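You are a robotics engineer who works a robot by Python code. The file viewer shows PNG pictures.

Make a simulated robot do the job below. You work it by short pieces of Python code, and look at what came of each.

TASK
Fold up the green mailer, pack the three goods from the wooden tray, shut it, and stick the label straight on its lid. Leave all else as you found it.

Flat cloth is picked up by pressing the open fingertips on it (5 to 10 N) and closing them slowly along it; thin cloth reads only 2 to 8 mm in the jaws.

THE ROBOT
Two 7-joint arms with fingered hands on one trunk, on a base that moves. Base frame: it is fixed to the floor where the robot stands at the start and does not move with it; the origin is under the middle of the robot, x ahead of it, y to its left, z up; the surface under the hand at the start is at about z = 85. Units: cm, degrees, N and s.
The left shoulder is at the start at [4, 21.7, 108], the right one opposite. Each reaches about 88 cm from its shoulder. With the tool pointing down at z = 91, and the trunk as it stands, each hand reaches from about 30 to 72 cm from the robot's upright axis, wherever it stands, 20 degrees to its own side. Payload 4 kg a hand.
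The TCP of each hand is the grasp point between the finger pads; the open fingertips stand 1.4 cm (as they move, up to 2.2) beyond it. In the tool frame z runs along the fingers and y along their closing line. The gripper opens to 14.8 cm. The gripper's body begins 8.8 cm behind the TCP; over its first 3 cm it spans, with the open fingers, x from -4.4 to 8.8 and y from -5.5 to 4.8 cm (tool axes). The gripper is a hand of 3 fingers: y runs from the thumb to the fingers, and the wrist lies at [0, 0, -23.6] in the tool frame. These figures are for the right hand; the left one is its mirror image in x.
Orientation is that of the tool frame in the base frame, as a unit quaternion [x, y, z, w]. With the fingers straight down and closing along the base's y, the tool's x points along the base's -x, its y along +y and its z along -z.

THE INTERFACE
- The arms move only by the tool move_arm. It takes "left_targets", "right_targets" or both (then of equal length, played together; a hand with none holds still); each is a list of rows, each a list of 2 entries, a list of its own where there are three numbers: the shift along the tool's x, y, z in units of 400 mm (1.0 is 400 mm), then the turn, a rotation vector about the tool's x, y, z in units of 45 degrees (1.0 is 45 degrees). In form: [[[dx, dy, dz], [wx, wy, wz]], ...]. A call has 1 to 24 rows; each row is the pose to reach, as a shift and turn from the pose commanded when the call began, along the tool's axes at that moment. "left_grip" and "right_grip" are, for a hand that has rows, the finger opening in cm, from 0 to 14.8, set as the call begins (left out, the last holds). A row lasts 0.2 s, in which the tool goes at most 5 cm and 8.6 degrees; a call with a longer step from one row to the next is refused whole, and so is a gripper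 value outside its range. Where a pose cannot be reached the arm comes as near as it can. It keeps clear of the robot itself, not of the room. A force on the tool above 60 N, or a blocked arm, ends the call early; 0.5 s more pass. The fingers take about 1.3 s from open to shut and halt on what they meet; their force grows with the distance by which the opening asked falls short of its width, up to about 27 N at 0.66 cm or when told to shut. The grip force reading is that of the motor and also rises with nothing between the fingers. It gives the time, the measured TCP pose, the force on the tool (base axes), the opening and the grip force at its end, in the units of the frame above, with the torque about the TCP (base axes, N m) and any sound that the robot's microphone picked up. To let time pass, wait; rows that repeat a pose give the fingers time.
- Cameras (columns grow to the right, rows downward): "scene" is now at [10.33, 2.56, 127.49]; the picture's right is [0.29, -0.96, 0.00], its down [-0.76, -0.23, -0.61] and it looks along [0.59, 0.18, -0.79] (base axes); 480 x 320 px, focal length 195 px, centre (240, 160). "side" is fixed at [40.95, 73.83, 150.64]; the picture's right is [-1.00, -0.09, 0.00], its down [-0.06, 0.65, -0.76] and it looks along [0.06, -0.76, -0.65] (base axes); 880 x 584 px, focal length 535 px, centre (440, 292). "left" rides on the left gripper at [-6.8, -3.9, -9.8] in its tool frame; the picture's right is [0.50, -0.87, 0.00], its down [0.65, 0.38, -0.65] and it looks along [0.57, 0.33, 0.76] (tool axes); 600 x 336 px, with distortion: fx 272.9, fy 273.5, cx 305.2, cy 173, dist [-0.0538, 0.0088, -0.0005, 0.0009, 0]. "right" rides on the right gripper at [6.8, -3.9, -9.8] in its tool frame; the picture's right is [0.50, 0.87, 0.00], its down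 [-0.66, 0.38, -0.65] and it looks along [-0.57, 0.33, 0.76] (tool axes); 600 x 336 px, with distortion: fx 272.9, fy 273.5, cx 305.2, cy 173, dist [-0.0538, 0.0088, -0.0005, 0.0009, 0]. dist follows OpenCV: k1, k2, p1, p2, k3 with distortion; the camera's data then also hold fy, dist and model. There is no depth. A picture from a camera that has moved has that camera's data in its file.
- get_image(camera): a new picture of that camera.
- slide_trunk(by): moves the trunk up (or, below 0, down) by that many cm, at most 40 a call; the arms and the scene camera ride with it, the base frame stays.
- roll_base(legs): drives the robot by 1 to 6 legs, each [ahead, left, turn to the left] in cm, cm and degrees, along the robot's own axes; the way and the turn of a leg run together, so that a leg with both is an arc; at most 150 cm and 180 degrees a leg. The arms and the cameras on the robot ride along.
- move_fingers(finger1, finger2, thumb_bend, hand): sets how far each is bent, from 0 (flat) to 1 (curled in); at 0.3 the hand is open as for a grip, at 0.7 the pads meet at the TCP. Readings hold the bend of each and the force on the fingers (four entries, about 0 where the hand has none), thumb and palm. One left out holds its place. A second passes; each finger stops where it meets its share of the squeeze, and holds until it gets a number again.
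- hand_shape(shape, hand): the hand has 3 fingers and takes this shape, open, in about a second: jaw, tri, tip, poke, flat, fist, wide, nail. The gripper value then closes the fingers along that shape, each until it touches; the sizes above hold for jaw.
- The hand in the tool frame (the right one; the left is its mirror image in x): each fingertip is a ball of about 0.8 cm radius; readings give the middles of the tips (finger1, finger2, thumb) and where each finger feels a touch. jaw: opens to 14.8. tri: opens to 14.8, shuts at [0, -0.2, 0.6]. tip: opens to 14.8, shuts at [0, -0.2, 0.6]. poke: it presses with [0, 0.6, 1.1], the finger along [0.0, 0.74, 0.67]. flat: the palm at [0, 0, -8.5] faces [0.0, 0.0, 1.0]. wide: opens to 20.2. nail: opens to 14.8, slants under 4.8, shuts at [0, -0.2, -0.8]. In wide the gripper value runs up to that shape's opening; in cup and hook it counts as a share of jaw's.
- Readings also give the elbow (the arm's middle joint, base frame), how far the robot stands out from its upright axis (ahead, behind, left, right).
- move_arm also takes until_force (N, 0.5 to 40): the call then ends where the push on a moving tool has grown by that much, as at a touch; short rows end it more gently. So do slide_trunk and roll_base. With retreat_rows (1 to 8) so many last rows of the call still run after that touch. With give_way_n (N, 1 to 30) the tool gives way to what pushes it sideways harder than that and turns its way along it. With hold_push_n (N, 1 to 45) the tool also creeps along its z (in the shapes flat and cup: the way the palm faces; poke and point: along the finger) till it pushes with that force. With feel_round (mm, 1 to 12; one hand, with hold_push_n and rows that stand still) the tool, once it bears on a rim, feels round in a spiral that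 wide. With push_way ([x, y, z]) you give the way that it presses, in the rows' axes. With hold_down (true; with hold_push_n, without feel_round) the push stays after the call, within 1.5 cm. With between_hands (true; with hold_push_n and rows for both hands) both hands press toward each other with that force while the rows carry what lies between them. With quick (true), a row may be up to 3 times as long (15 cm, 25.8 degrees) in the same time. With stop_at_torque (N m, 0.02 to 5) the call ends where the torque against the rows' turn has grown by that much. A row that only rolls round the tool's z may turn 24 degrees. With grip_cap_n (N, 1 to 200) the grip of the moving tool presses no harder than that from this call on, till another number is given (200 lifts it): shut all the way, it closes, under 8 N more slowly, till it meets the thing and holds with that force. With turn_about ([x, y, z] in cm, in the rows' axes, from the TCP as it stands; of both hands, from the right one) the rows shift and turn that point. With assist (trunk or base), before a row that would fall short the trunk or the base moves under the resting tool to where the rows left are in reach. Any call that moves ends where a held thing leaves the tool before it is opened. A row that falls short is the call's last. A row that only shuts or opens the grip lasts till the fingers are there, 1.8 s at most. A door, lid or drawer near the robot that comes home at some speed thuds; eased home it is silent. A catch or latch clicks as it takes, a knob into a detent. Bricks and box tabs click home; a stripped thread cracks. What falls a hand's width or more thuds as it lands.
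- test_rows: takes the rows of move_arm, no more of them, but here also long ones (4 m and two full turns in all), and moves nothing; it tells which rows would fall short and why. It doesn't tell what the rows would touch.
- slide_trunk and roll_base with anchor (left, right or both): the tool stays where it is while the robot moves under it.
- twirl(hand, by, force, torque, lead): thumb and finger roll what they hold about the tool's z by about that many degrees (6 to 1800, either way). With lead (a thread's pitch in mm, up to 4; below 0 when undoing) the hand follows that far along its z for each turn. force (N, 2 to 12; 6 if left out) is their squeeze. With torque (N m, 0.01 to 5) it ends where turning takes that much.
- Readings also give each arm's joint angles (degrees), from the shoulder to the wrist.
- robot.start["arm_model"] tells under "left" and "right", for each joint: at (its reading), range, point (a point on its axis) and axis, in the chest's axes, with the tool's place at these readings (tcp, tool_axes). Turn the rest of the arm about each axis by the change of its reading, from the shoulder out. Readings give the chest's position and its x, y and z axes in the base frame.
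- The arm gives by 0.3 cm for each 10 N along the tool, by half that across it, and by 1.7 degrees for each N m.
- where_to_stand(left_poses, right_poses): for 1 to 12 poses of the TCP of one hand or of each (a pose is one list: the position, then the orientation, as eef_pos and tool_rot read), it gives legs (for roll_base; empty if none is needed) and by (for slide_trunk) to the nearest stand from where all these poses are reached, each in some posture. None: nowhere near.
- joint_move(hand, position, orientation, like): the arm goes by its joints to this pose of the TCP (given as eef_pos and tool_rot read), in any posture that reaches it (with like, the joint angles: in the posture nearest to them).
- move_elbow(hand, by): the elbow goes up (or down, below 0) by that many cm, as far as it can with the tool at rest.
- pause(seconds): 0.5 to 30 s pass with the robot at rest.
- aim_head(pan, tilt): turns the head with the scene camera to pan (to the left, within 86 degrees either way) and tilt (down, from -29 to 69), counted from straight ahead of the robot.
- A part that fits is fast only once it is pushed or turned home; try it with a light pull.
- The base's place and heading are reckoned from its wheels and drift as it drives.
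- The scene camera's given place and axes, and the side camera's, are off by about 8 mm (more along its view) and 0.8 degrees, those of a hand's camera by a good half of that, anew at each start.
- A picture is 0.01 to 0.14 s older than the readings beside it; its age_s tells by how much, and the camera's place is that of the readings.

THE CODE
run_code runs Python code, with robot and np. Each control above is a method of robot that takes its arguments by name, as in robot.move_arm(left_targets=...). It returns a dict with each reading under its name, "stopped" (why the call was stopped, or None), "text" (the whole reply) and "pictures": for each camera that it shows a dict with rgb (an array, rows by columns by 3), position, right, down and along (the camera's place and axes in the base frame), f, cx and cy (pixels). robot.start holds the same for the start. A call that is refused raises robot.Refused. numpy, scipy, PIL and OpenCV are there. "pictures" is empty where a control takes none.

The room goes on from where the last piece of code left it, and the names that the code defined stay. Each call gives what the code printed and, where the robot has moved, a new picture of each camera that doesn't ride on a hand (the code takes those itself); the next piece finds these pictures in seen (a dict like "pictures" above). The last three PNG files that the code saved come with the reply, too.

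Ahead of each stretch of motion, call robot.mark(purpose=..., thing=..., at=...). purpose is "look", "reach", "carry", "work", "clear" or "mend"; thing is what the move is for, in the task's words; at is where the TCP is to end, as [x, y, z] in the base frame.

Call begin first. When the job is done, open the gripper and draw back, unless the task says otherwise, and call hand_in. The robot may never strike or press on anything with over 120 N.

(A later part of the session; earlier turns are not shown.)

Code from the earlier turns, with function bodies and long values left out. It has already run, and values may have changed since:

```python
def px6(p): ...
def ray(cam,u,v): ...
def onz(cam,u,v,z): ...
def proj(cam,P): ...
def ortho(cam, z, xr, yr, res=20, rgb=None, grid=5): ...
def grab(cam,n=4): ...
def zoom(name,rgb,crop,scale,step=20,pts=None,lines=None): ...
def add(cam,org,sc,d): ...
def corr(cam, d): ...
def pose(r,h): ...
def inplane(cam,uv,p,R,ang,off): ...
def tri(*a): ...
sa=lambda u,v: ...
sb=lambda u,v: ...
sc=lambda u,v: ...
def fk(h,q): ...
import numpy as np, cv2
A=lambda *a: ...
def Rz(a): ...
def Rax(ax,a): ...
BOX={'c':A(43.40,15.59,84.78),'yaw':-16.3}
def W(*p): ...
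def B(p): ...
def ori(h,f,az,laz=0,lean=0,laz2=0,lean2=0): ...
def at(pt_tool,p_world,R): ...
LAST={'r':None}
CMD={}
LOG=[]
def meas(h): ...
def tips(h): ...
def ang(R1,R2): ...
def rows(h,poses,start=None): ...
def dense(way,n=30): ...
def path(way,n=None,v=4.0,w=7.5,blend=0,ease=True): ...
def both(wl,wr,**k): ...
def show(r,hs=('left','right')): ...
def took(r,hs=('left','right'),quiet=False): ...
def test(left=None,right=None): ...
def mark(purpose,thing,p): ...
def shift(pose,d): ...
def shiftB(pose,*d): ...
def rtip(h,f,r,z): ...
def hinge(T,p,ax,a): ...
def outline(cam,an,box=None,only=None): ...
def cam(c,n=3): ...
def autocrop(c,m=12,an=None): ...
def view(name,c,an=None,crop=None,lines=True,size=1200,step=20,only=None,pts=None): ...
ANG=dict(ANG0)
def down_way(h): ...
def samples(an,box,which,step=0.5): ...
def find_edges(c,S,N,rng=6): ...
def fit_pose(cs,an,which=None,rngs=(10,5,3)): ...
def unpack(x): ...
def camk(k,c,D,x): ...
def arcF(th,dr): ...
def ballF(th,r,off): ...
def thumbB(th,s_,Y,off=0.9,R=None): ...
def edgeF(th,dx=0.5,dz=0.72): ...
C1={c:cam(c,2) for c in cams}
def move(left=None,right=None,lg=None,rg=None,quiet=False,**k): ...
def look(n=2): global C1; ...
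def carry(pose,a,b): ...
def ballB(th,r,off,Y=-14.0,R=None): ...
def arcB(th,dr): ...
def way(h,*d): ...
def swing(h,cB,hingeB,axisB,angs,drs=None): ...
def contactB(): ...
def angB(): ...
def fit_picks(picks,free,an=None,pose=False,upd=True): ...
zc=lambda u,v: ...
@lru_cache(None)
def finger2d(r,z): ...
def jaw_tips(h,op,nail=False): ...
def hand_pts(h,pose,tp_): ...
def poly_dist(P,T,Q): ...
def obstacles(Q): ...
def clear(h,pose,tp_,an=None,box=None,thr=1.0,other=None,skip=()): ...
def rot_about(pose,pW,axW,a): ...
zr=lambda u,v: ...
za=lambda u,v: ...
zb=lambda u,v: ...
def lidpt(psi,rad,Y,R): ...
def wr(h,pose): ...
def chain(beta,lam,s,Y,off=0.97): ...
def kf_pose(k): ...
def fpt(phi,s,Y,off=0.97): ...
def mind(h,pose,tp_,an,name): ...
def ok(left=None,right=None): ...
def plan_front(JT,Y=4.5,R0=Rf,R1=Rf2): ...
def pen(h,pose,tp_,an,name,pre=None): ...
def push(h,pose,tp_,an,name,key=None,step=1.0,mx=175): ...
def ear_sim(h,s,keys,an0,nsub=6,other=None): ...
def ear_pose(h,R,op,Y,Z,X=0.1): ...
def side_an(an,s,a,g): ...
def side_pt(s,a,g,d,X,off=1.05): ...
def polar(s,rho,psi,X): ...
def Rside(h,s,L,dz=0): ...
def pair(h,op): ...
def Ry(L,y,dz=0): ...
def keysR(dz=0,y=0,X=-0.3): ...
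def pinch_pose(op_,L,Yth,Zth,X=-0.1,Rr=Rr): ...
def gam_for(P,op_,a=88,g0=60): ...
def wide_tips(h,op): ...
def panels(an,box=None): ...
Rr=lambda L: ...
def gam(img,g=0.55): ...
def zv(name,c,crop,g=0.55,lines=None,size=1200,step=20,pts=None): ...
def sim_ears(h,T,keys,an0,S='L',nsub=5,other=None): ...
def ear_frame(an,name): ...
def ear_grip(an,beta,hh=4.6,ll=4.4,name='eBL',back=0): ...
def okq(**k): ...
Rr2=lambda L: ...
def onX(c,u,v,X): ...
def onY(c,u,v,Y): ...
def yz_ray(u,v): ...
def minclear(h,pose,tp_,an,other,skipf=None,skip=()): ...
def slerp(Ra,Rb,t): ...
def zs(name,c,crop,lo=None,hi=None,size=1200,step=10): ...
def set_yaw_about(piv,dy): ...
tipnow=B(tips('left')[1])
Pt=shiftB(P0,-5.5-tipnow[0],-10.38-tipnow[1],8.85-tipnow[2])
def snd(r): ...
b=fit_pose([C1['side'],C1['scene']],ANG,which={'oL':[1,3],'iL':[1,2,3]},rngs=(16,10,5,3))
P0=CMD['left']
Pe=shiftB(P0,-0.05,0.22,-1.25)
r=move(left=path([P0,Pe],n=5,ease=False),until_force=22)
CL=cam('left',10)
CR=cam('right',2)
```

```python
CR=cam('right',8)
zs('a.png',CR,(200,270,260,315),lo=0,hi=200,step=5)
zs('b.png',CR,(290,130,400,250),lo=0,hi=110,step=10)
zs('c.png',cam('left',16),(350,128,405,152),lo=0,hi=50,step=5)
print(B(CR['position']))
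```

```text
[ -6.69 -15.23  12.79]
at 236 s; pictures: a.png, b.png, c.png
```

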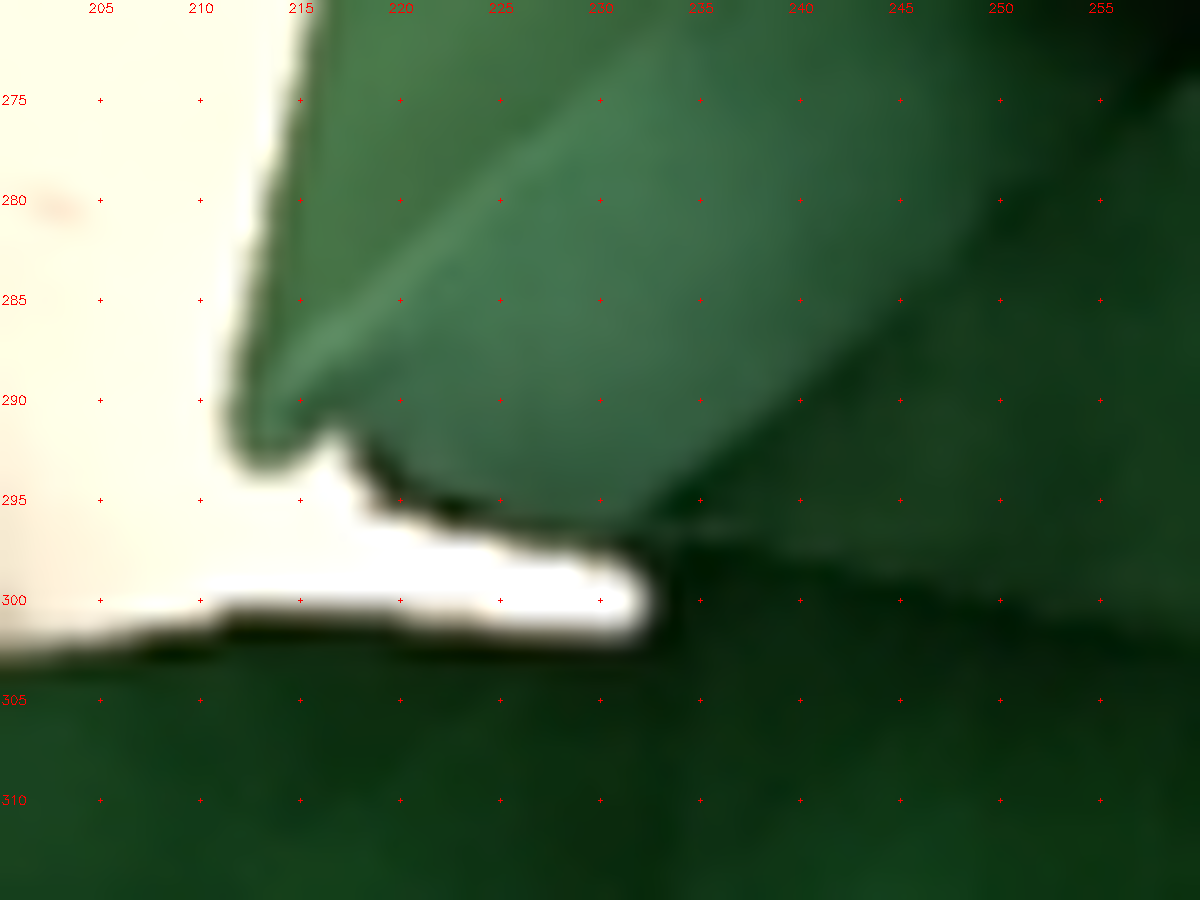

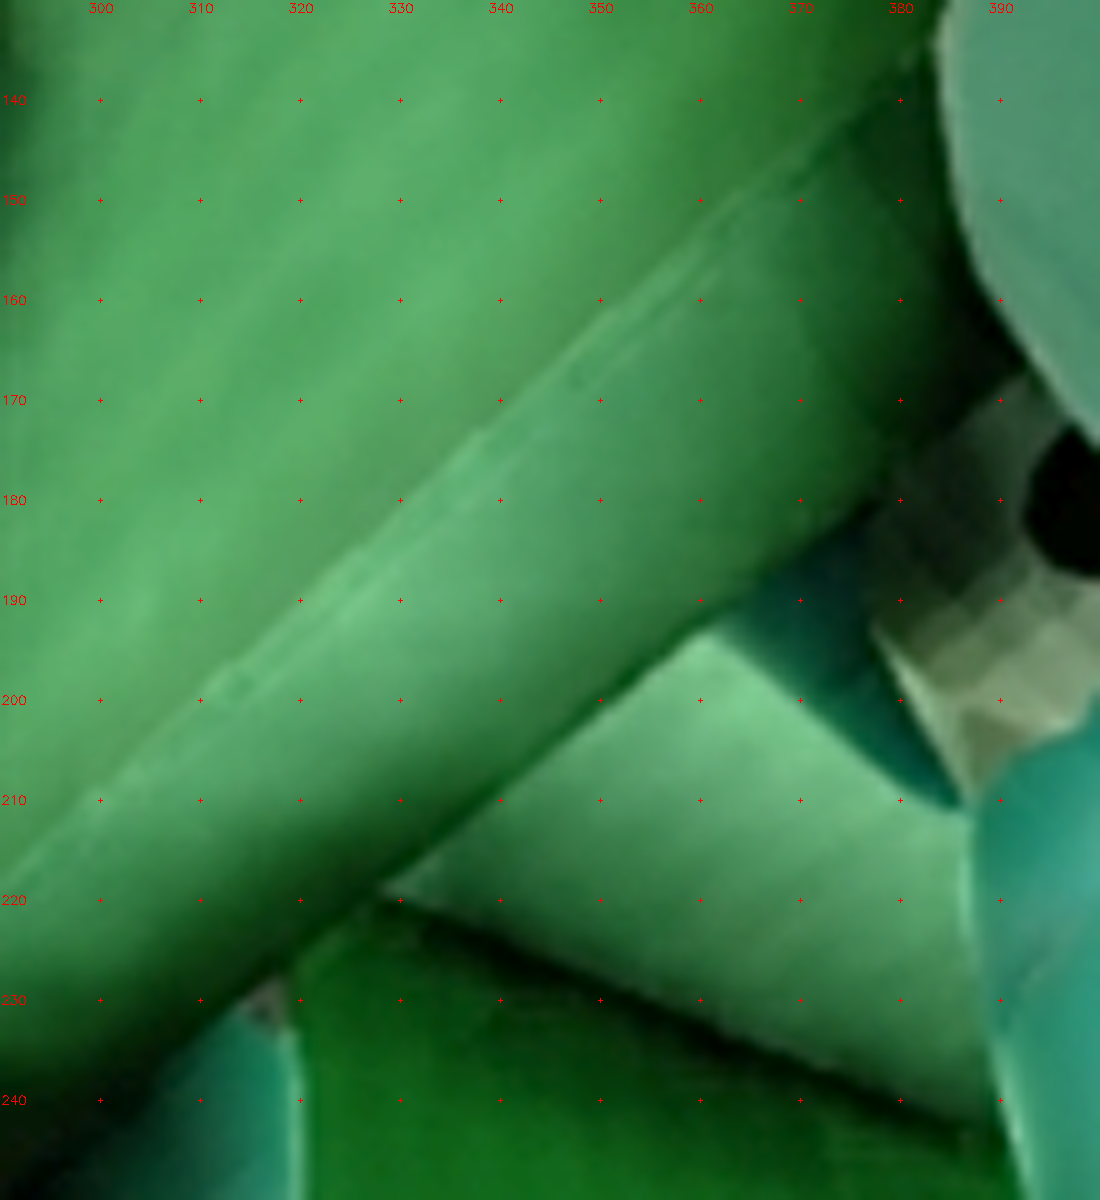

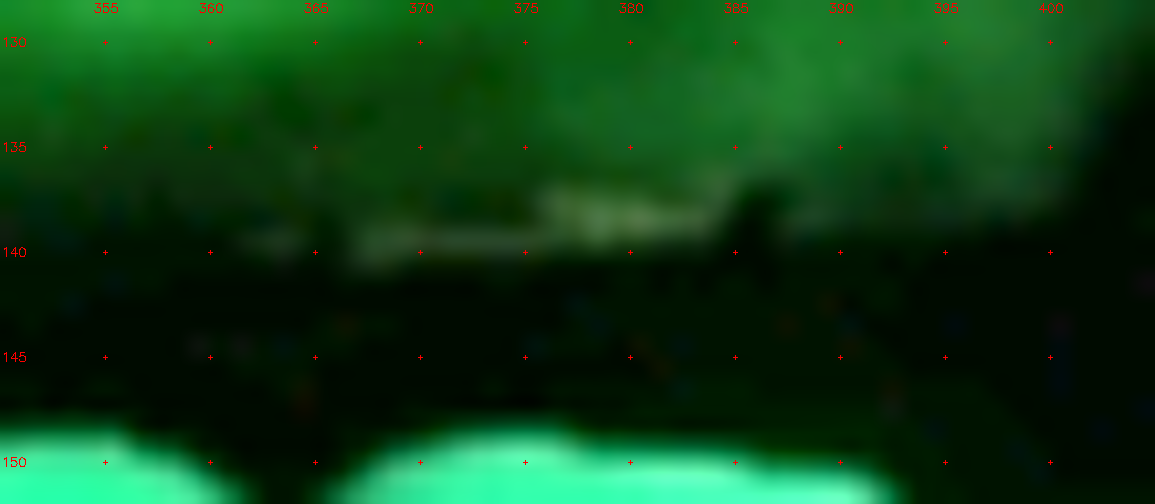

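```python
for n,uv,X in [('oTopBack',(211.5,290),6.85),('sStart',(217,291.5),6.15),('sMid',(219.8,294),6.15),('sEnd',(231.5,296.3),6.15)]:
    print(n,onX(CR,*uv,X).round(2))
for l in LOG[-6:]:
    print(l['t'],[k for k in l if k not in robot.start and 'touch' not in k and 'joints allow' not in k])
print(LOG[-3]['text'][:300]); print(LOG[-3]['text'][-500:])
```

```text
oTopBack [  6.85 -11.32   7.43]
sStart [  6.15 -11.25   7.71]
sMid [  6.15 -11.1    7.8 ]
sEnd [  6.15 -10.51   7.78]
228.8 ['left_mean force', 'right_mean force']
230.1 []
232.0 []
233.4 ['left_mean force', 'right_mean force']
234.5 ['left_mean force', 'right_mean force']
236.1 []
t: 233.4
left_eef_pos: [32.07, 17.39, 92.49]
left_tool_rot: [-0.693, 0.694, -0.177, -0.077]
left_ft_force: [-1.1, -2.4, 5.7]
left_mean force: [-0.56, -1.56, 5.44]
left_moment: [-0.29, 0.19, 0.04]
left_opening: 11.03
left_gripper_force: 0.1
left_shape: wide
left_bend: [0.41, 0.4, 0.4]
left_finger for
0.01, -2.03, 0.65]]
right_touch: [[1.17, 0.21, 0.68], -, -]
right_joint angles: [89.0, 14.9, -76.5, 109.1, -137.0, 128.5, 173.7]
right_elbow: [30.43, -18.83, 106.24]
right joints allow a turn about the tool's z of: [20.0, -360.0]
trunk travel left (down, up): [-23.2, 27.4]
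robot x, y, heading: [-9.8, 9.31, -0.1]
stands out: [49.1, 27.6, 50.1, 34.1]
chest position: [-9.21, 9.35, 105.97]
chest axes: [[1.0, -0.0023, -0.004], [0.0022, 1.0, -0.0007], [0.004, 0.0007, 1.0]]
head pan, tilt: [16.7, 52.0]
at 236 s; pictures: none, as the robot has not moved
```

```python
g=robot.get_image(camera='right'); print([k for k in g if k!='pictures'][:60]); print(g['text'][:200])
```

```text
['stopped', 'text', 'taken']
taken
at 236 s; pictures: none, as the robot has not moved
```

```python
SOUNDS=[]
def grab(cam,n=4):
    rs=[robot.get_image(camera=cam) for i in range(n)]
    for g in rs:
        if g['text'].strip()!='taken': SOUNDS.append(g['text']); print('IMG REPLY:',g['text'][:200])
    ps=[g['pictures'][cam] for g in rs]
    p=dict(ps[-1]); p['rgb']=np.clip(np.mean([q['rgb'].astype(np.float32) for q in ps],0)+0.5,0,255).astype(np.uint8)
    return p
P0=CMD['left']; P1=shiftB(P0,0.1,-0.3,1.3); P2=shiftB(P1,-0.1,0,1.6); P3=shiftB(P1,-1.6,2.8,4.6)
mark('clear','green mailer: top of right inner wall',P3[0])
r=move(left=path([P0,P1],n=5,ease=False)+[P2]+path([P2,P3],n=2)); snd(r); show(r,('right',))
look(4); CR=C1['right']
zs('a.png',CR,(200,270,260,315),lo=0,hi=200,step=5)
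zv('b.png',CR,(200,0,600,336),g=0.6)
zv('c.png',C1['left'],(200,60,480,260),g=0.45)
```

```text
t 238.4 stopped: None
  left tcpB [-8.31 -1.54 11.89] F_B [ 0.55 -0.18  0.7 ] open 10.75 gf 0.2 ff [0.0, 0.0, 0.1, 0.0, 0.0, 0.0] q [92.9, 43.1, -66.2, 123.2, -114.2, 108.1, 47.7]
     tipsB [[-13.57, 0.24, 9.08], [-7.26, -7.72, 12.69], [-3.45, 2.52, 12.2]]
  + right_touch : [[0.13, 0.15, 0.49], None, [-0.1, -1.03, 0.49]]
  + left joints allow a turn about the tool's z of : [220.0, -160.0]
   left err [ 0.04 -0.13  0.17] 0.2 elbow [23.02, 53.77, 108.77]
['t: 238.4']
t 238.4 stopped: None
  right tcpB [ 0.36 -9.98  3.84] F_B [-0.18  0.51  0.  ] open 1.38 gf 7.5 ff [8.3, 0.0, 0.1, 0.1, 7.1, 0.0] q [89.1, 14.9, -76.5, 109.1, -137.0, 128.6, 173.7]
     tipsB [[-0.05, -9.48, 3.32], [1.34, -9.46, 3.63], [0.5, -11.52, 3.28]]
  + right_touch : [[0.13, 0.15, 0.49], None, [-0.1, -1.03, 0.49]]
  + left joints allow a turn about the tool's z of : [220.0, -160.0]
at 238 s; pictures: scene, side, a.png, b.png, c.png
```

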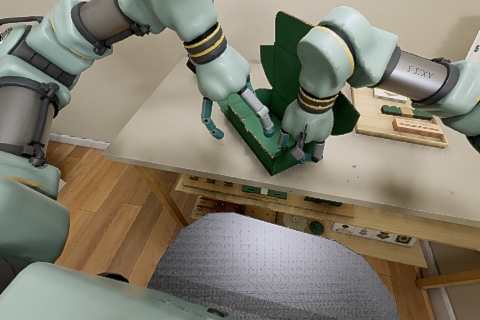

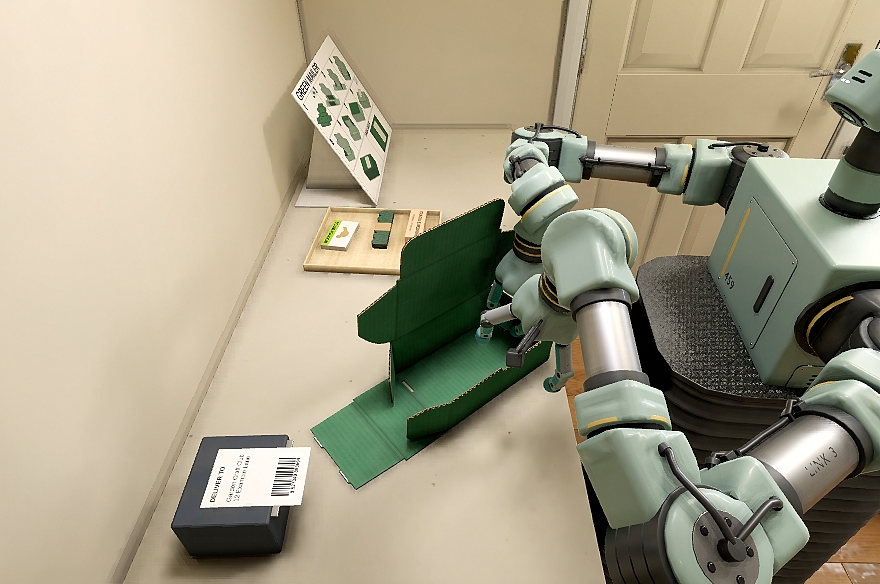

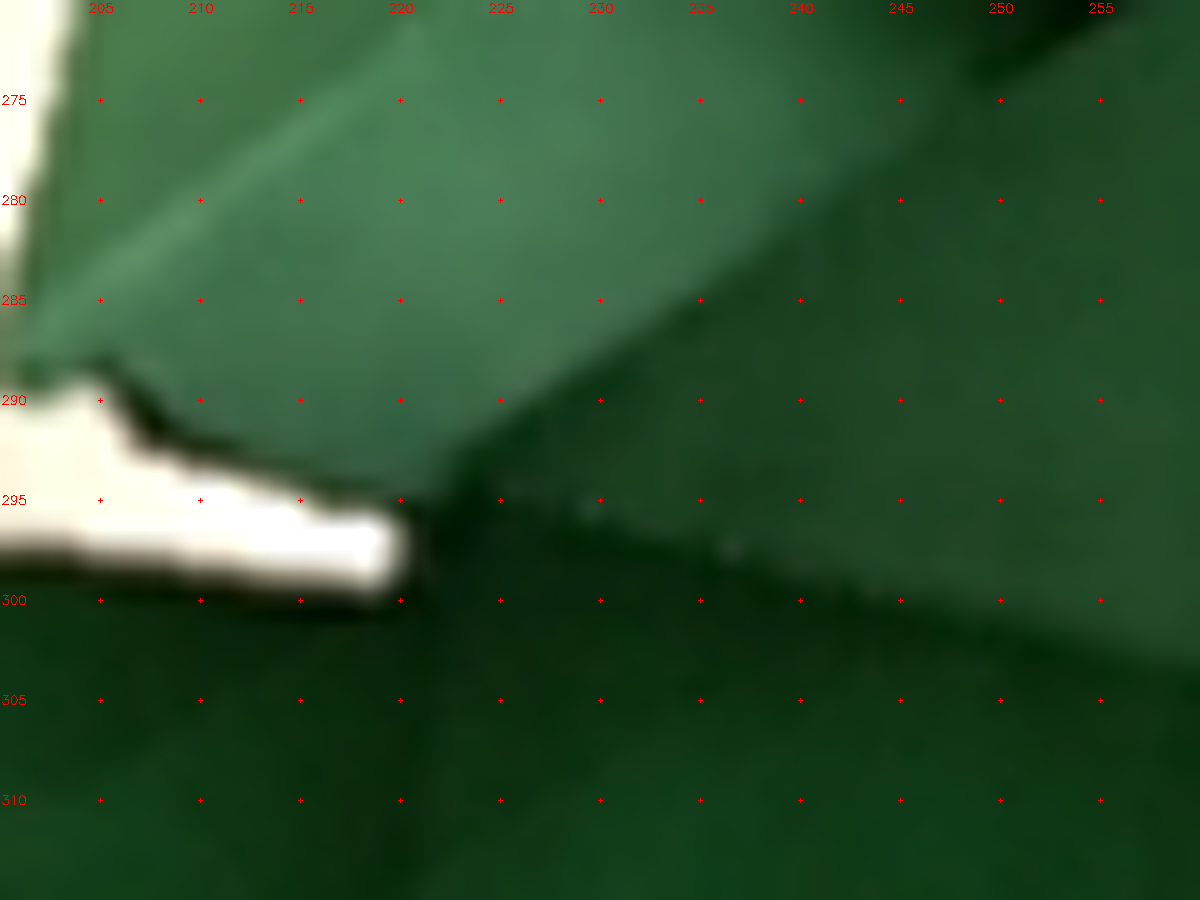

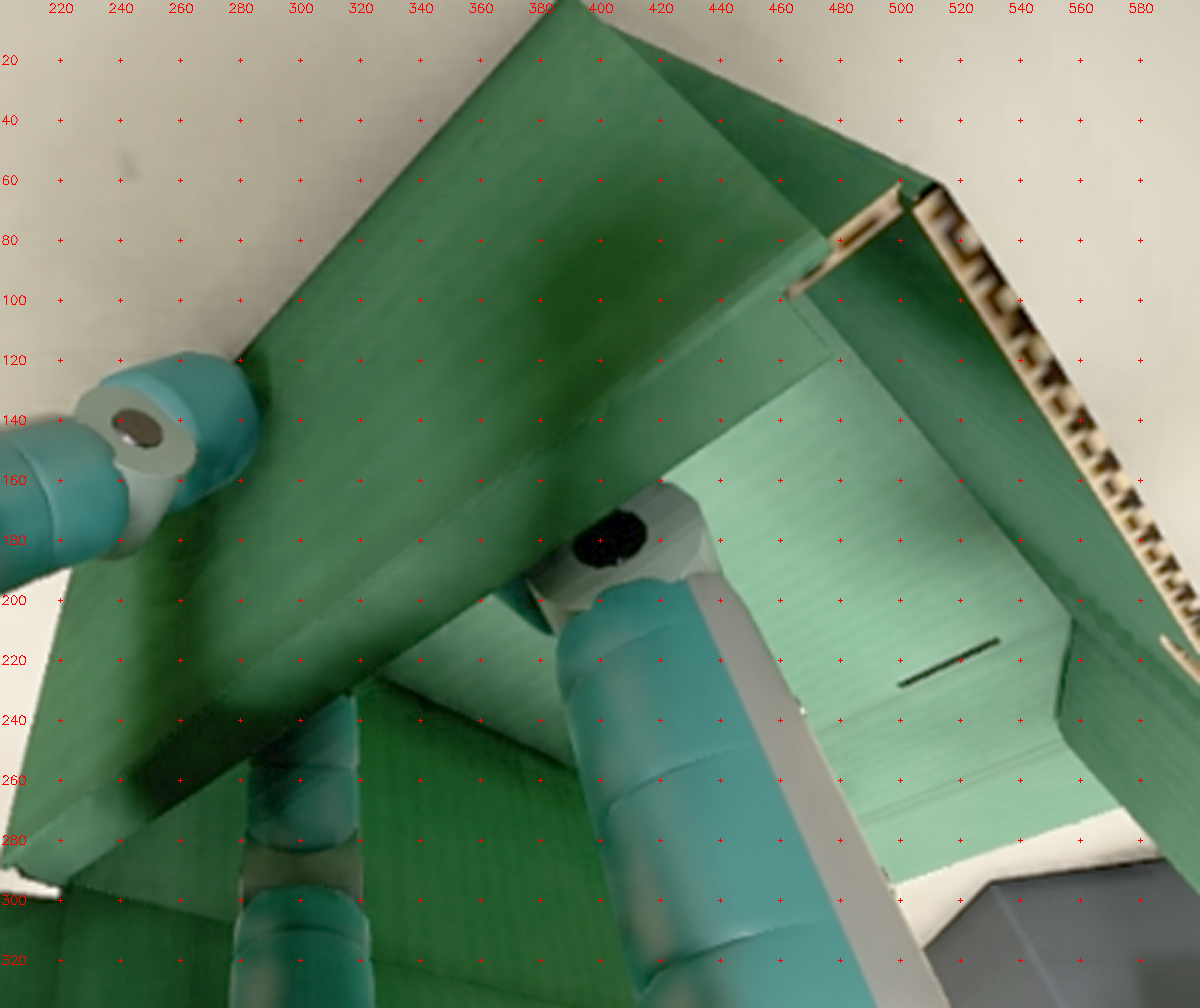

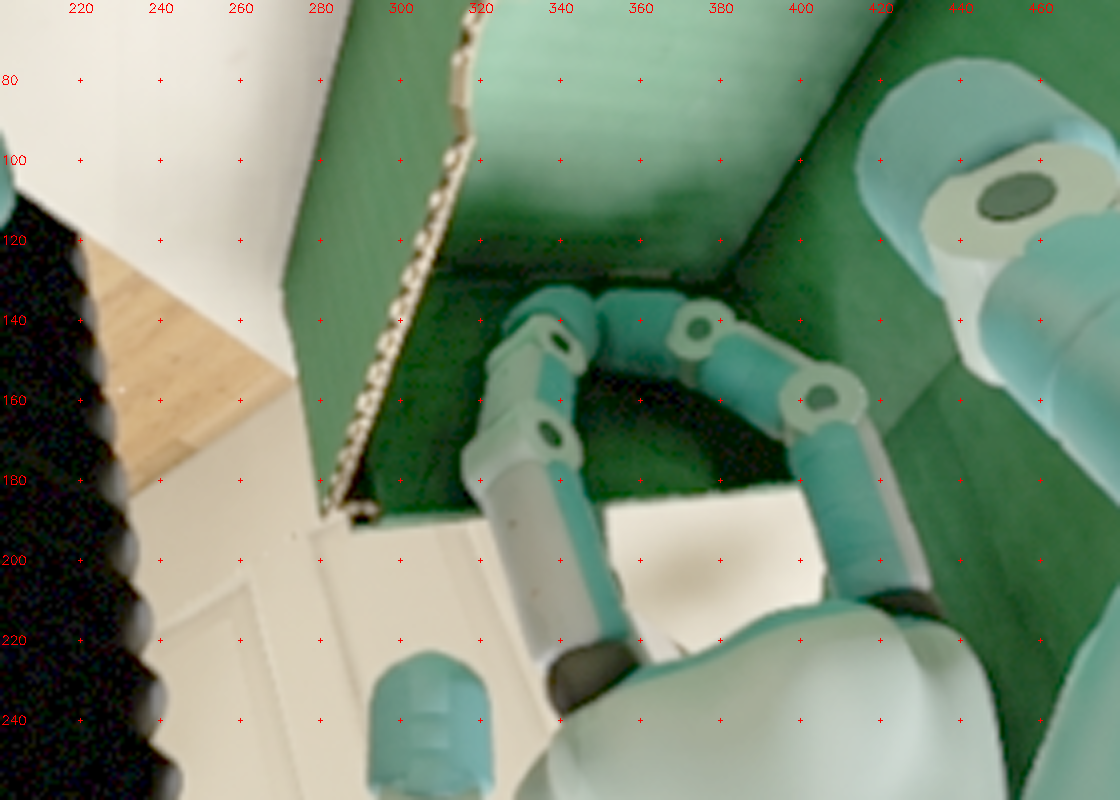

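```python
piv=W(0.3,-10.5,0); set_yaw_about(piv,-4.5)
ANG.update(sR=90,iR=90,eFR=90,eBR=90,eBL=49)
b=fit_pose([C1['side'],C1['scene']],ANG,which={'oL':[1,3],'iL':[1,2,3]},rngs=(16,10,5,3)); BOX.update(b)
view('a.png',C1['side'],crop=(290,180,600,540))
BOX0=dict(BOX); BOX1={'c':A(41,9,85),'yaw':-2.0}
BOX.update(BOX1)
op=7.4; TL=wide_tips('left',op); mid=(TL[0]+TL[2])/2
def ear2(X,Y,Z,yaw,L=48): return at(mid,W(X,Y,Z),ori('left',1,-90+yaw,90+yaw,L))
KE=[ear2(-3.4,17.6,2.6,14),ear2(-3.2,15.9,2.5,15),ear2(-1.6,15.2,2.4,15),ear2(-0.1,14.6,2.3,14),ear2(-0.1,11.6,2.2,2),ear2(-0.1,7.4,2.1,0)]
an=sim_ears('left',TL,KE,ANG,nsub=3)
print([round(wr('left',P),1) for P in KE])
BOX.update(BOX0)
```

```text
fit [ 40.58  15.37 -45.61] n [50, 18] rms 0.75
a.png crop (290, 180, 600, 540) scale 3
tips [-7.1 16.1  2.6] [ 0.4 18.   2.6] eF 24 f0_tip 1.4 z2.6 eB 49 f2_tip 2.7 z2.6 | 
tips [-7.  15.5  2.5] [ 0.5 17.5  2.5] eF 24 f0_tip 1.1 z2.5 eB 49 f2_tip 2.1 z2.5 | 
tips [-7.  14.9  2.5] [ 0.6 16.9  2.5] eF 24 f0_tip 0.8 z2.5 eB 49 f2_tip 1.7 z2.5 | 

tips [-6.4 14.7  2.5] [ 1.1 16.7  2.5] eF 24 f0_tip 0.2 z2.5 eB 49 f2_tip 1.2 z2.5 | 
tips [-5.9 14.4  2.4] [ 1.6 16.4  2.4] eF 30 f0_tip 0.0 z2.4 eB 49 f2_tip 0.8 z2.4 | 
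tips [-5.4 14.2  2.4] [ 2.2 16.2  2.4] eF 38 f0_tip 0.0 z2.4 eB 49 f2_tip 0.5 z2.4 | 

tips [-4.9 14.   2.4] [ 2.7 16.   2.4] eF 45 f0_tip 0.0 z2.4 eB 49 f2_tip 0.5 z2.4 | 
tips [-4.4 13.8  2.3] [ 3.2 15.8  2.3] eF 52 f0_tip 0.0 z2.3 eB 49 f2_tip 0.6 z2.3 | 
tips [-3.9 13.7  2.3] [ 3.7 15.5  2.3] eF 58 f0_tip 0.1 z2.3 eB 49 f2_tip 0.7 z2.3 | 

tips [-3.9 12.9  2.3] [ 3.7 14.3  2.3] eF 66 f0_tip -0.0 z2.3 eB 51 f2_tip -0.0 z2.3 | 
tips [-4.  12.2  2.2] [ 3.8 13.   2.2] eF 77 f0_tip -0.0 z2.2 eB 65 f2_tip -0.0 z2.2 | 
tips [-4.  11.5  2.2] [ 3.8 11.7  2.2] eF 91 f0_tip 0.0 z2.2 eB 86 f2_tip 0.0 z2.2 | 

tips [-4.  10.1  2.2] [ 3.8 10.3  2.2] eF 117 f0_tip 0.0 z2.2 eB 113 f2_tip 0.0 z2.2 | 
tips [-4.   8.8  2.1] [3.8 8.8 2.1] eF 138 f0_tip 0.0 z2.1 eB 135 f2_tip -0.0 z2.1 | 
tips [-4.   7.4  2.1] [3.8 7.4 2.1] eF 150 f0_tip 0.0 z2.1 eB 149 f2_dist 0.0 z2.8 | 

[np.float64(42.5), np.float64(41.9), np.float64(43.2), np.float64(44.8), np.float64(47.7), np.float64(47.7)]
at 238 s; pictures: a.png
```

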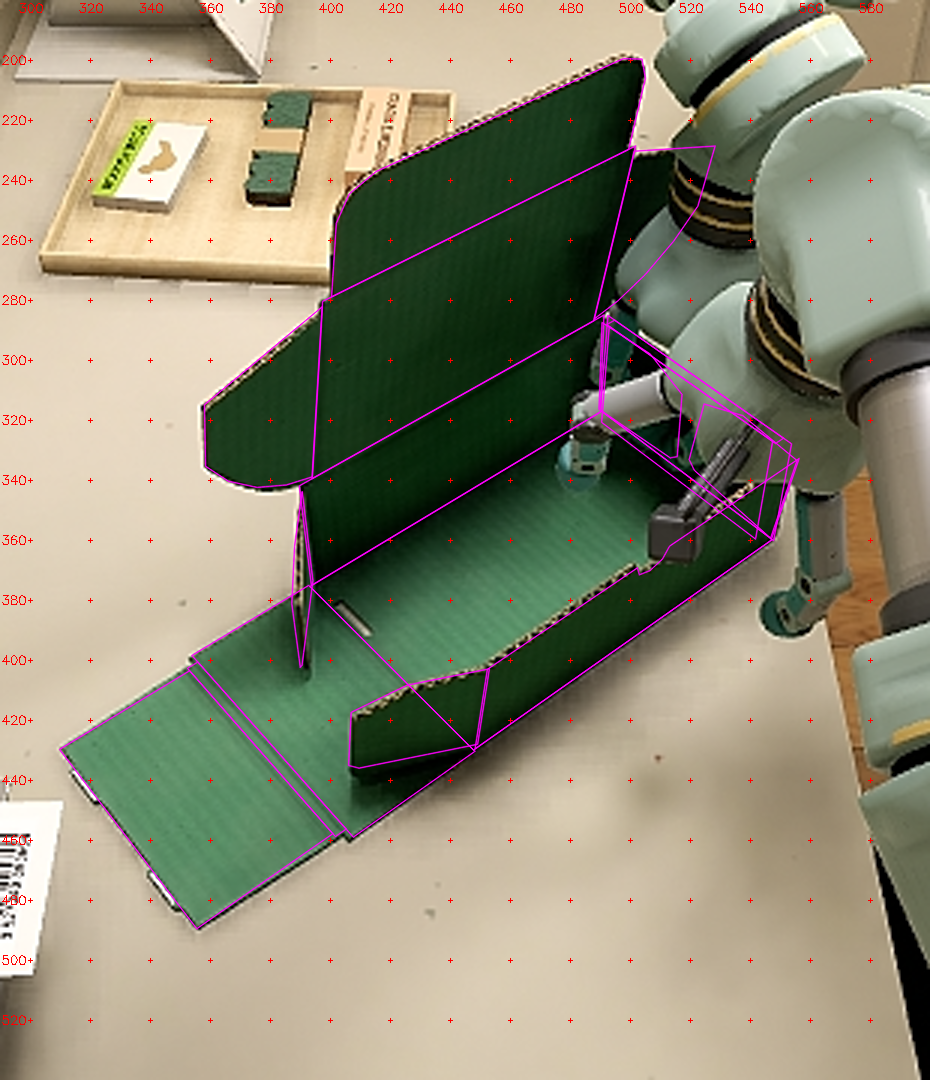

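```python
CMD['right']=meas('right')
R0p=CMD['right']; tb=B(R0p[0]); print(tb)
BOX.update(BOX1)
R1p=(W(tb[0],tb[1],tb[2]-0.03),ori('right',2,-90,-90,3,180,3))
Lhov=shiftB(KE[0],0,1.0,8.0)
BOX.update(BOX0)
L0=CMD['left']
Lm=(A(33.5,27,99.5),slerp(L0[1],Lhov[1],0.5))
print(L0[0],Lhov[0],R0p[0],R1p[0],ang(R0p[1],R1p[1]),ang(L0[1],Lhov[1]))
n=11
Rp=[R0p]+path([R0p,R1p],n=n-1)
Lp=path([L0,Lm,Lhov],n=n,blend=3)
for i in range(n):
    # box follows the right hand
    dR=Rp[i][1]@R0p[1].T; dy=np.degrees(np.arctan2(dR[1,0],dR[0,0]))+8.5*min(1,i/3)
    bx={'c':Rp[i][0]+Rz(dy)@(BOX0['c']-R0p[0]),'yaw':BOX0['yaw']+dy}; bx['c'][2]=85
    oth=hand_pts('right',Rp[i],LAST['r']['right_fingertips'])
    print(i,round(bx['yaw'],1),bx['c'][:2].round(1),Lp[i][0].round(1),round(wr('left',Lp[i]),1),round(wr('right',Rp[i]),1),clear('left',Lp[i],wide_tips('left',max(op,11-2*i)),ANG,box=bx,thr=2.0,other=oth))
print(ok(left=Lp,right=Rp))
```

```text
[ 0.04 -9.95  3.84]
[32.52 20.56 96.72] [38.47 26.67 97.67] [33.5   8.38 88.84] [40.69 -0.95 88.81] 34.47770267260009 50.95639620449642
0 -45.6 [40.6 15.4] [32.6 21.3 97. ] 37.4 43.5 
1 -40.7 [40.4 15.4] [32.8 22.5 97.6] 38.0 43.6 
2 -34.1 [40.3 15.1] [33.  23.8 98.1] 38.5 43.8 
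3 -27.5 [40.1 14.6] [33.2 25.1 98.7] 39.1 44.0 
4 -23.7 [40.3 13.9] [33.6 26.1 99. ] 39.8 44.3 
5 -19.9 [40.4 13.1] [34.1 26.7 99.1] 40.5 44.7 
6 -16.1 [40.6 12.3] [35.  26.9 99. ] 41.2 45.1 
7 -12.3 [40.8 11.4] [36.  26.8 98.6] 41.8 45.5 
8 -8.5 [40.9 10.5] [36.9 26.8 98.2] 42.5 46.0 
9 -4.7 [41.   9.5] [37.9 26.7 97.9] 43.1 46.6 
10 -2.6 [41.1  9. ] [38.5 26.7 97.7] 43.4 46.9 
OK
at 238 s; pictures: scene, side
```

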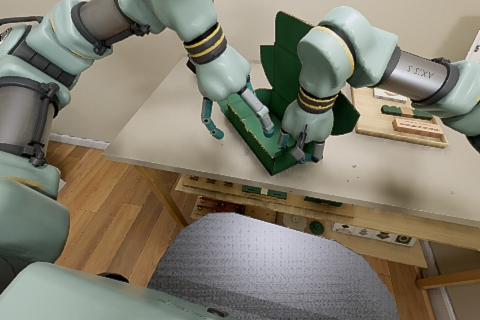

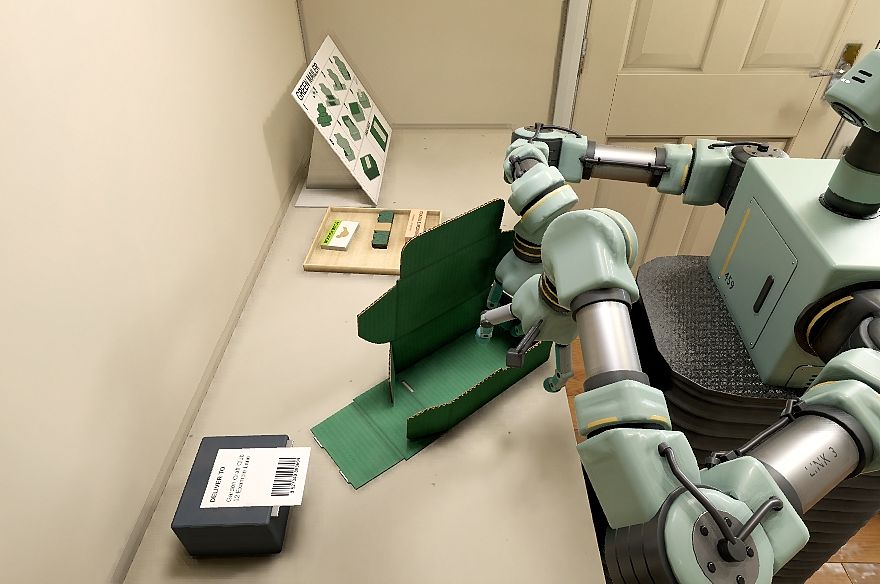

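```python
mark('carry','green mailer',R1p[0])
r=move(left=Lp,right=Rp,lg=op,grip_cap_n=22); snd(r)
BOX.update(BOX1)
look(2)
view('a.png',C1['side'],crop=(320,130,600,500)); view('b.png',C1['scene'],crop=(170,0,400,200)); view('c.png',C1['left'])
```

```text
t 241.0 stopped: None
  left tcpB [-9.72  6.29 12.7 ] F_B [-0.43  0.7   0.7 ] open 7.4 gf 0.1 ff [0.0, 0.1, 0.0, 0.0, 0.0, 0.0] q [71.4, 56.9, -48.0, 109.6, -95.6, 89.2, 67.0]
     tipsB [[-12.72, 3.64, 10.57], [-6.86, 4.5, 15.62], [-8.52, 10.19, 10.68]]
  right tcpB [ 11.7  -11.46   3.85] F_B [ 0.35  0.64 -0.4 ] open 1.48 gf 22.0 ff [24.1, 0.0, 0.0, 0.1, 22.0, 0.1] q [92.9, 28.7, -82.2, 100.6, -126.9, 116.4, 124.9]
     tipsB [[11.13, -11.35, 3.46], [11.99, -10.59, 3.63], [12.75, -12.46, 3.36]]
  + right_touch : [[0.12, 0.12, 0.38], None, [-0.13, -1.02, 0.53]]
  + left joints allow a turn about the tool's z of : [230.0, -110.0]
  + right joints allow a turn about the tool's z of : [70.0, -300.0]
   left err [-0.16 -0.11  0.03] 0.2 elbow [15.79, 60.22, 101.07]
   right err [-0.03 -0.12  0.04] 0.1 elbow [27.65, -27.54, 108.04]
['t: 241.0']
a.png crop (320, 130, 600, 500) scale 3
b.png crop (170, 0, 400, 200) scale 5
c.png crop (0, 0, 600, 336) scale 2
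at 241 s; pictures: scene, side, a.png, b.png, c.png
```

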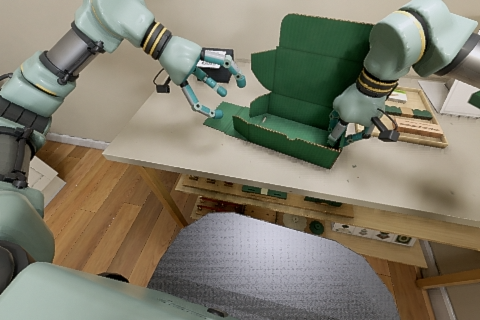

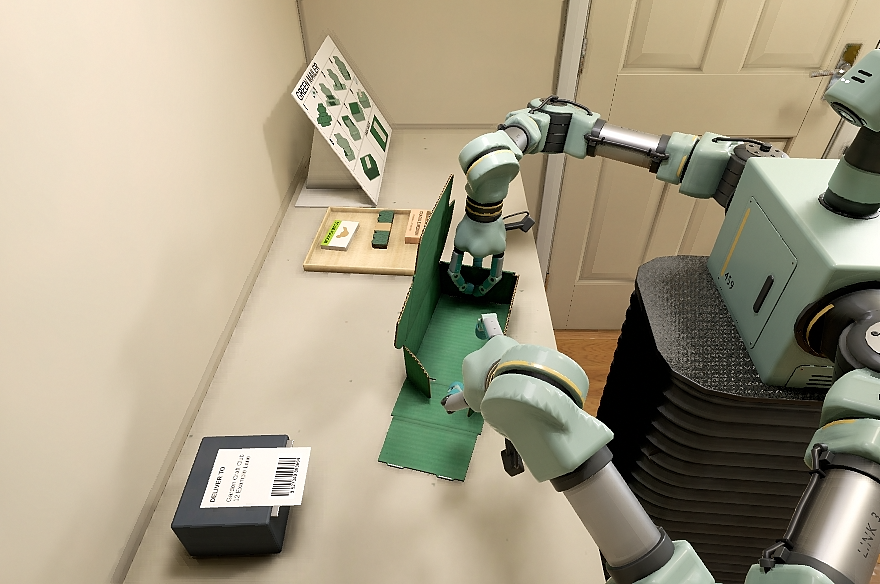

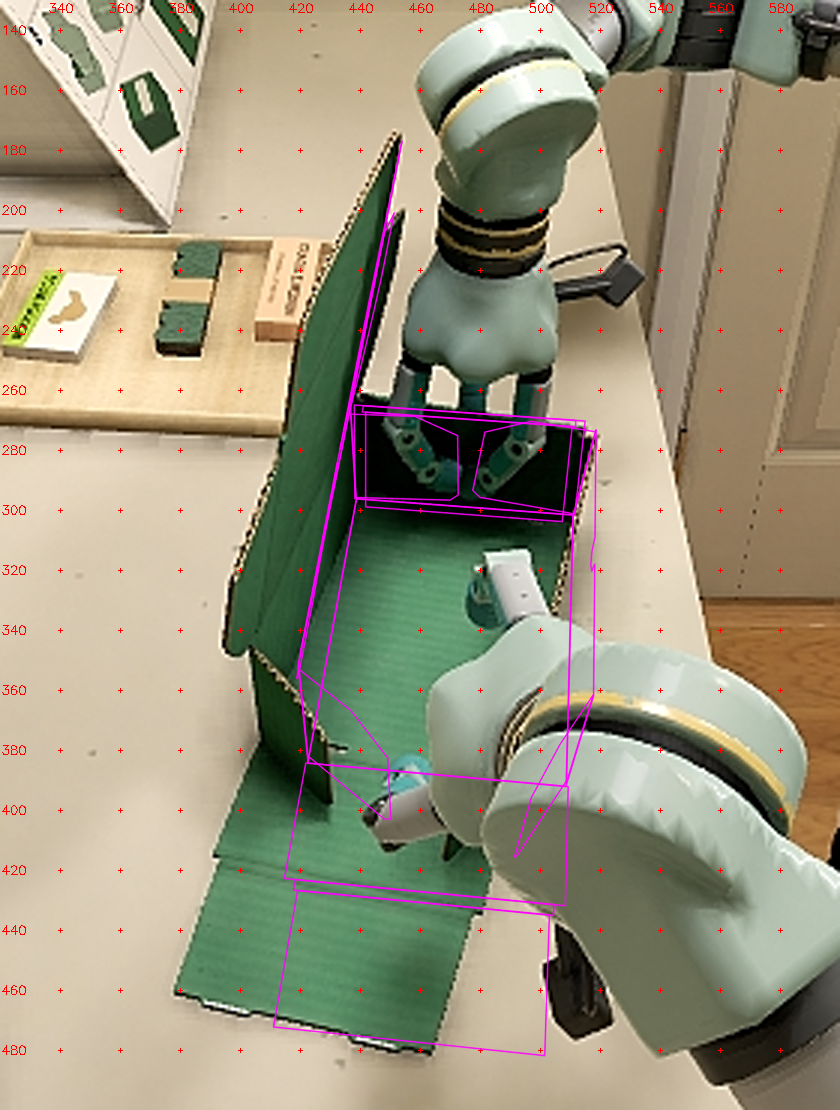

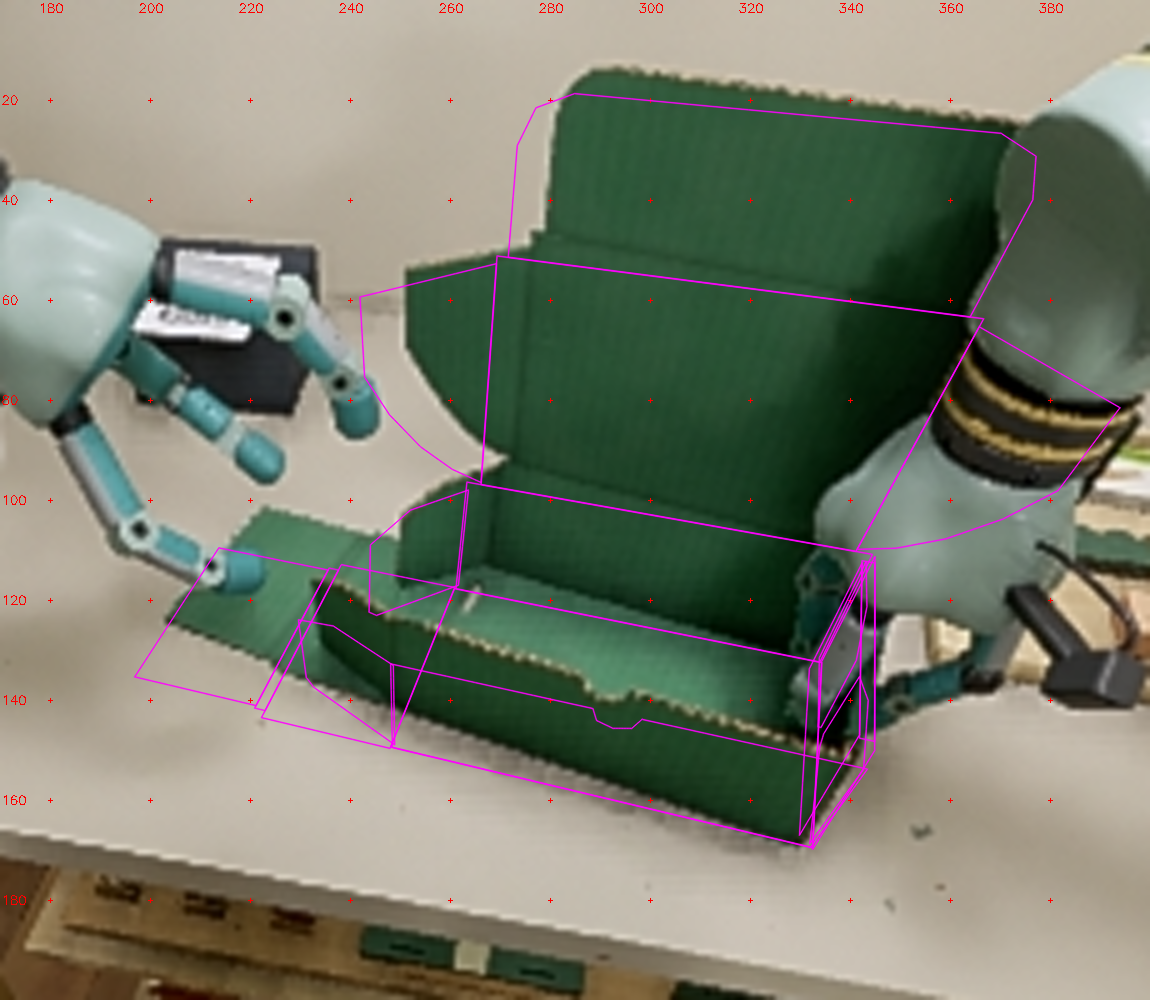

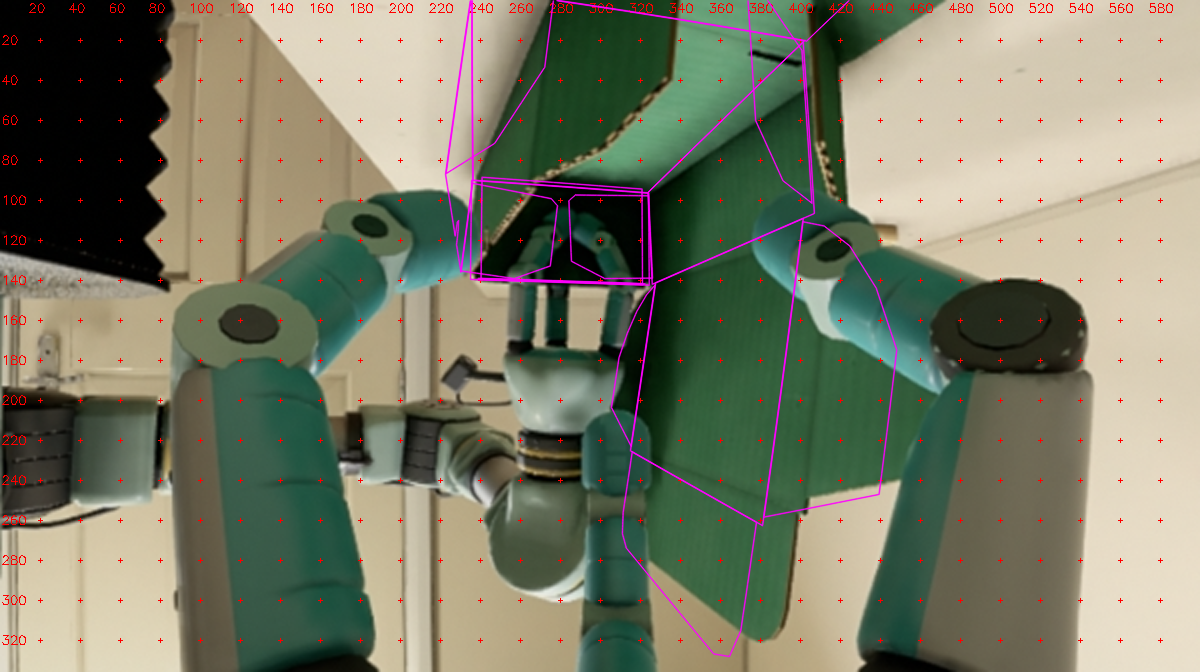

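```python
piv=W(0.3,-10.5,0); set_yaw_about(piv,-8.3)
b=fit_pose([C1['side'],C1['scene']],ANG,which={'oL':[1,3],'iL':[1,2,3]},rngs=(16,10,5,3)); BOX.update(b)
view('a.png',C1['side'],crop=(340,160,560,500)); view('b.png',C1['scene'],crop=(190,0,400,190)); view('c.png',C1['left'])
KE=[ear2(-3.4,17.4,2.8,14),ear2(-3.2,15.9,2.5,15),ear2(-1.6,15.2,2.4,15),ear2(-0.1,14.6,2.3,14),ear2(-0.1,11.6,2.2,2),ear2(-0.1,7.3,2.0,0)]
print([round(wr('left',P),1) for P in KE],ok(left=KE))
```

```text
fit [42.28  8.85 -9.94] n [57, 54] rms 0.67
a.png crop (340, 160, 560, 500) scale 3
b.png crop (190, 0, 400, 190) scale 5
c.png crop (0, 0, 600, 336) scale 2
[np.float64(48.3), np.float64(47.6), np.float64(48.8), np.float64(50.3), np.float64(52.7), np.float64(52.2)] OK
at 241 s; pictures: scene, side, a.png, b.png, c.png
```

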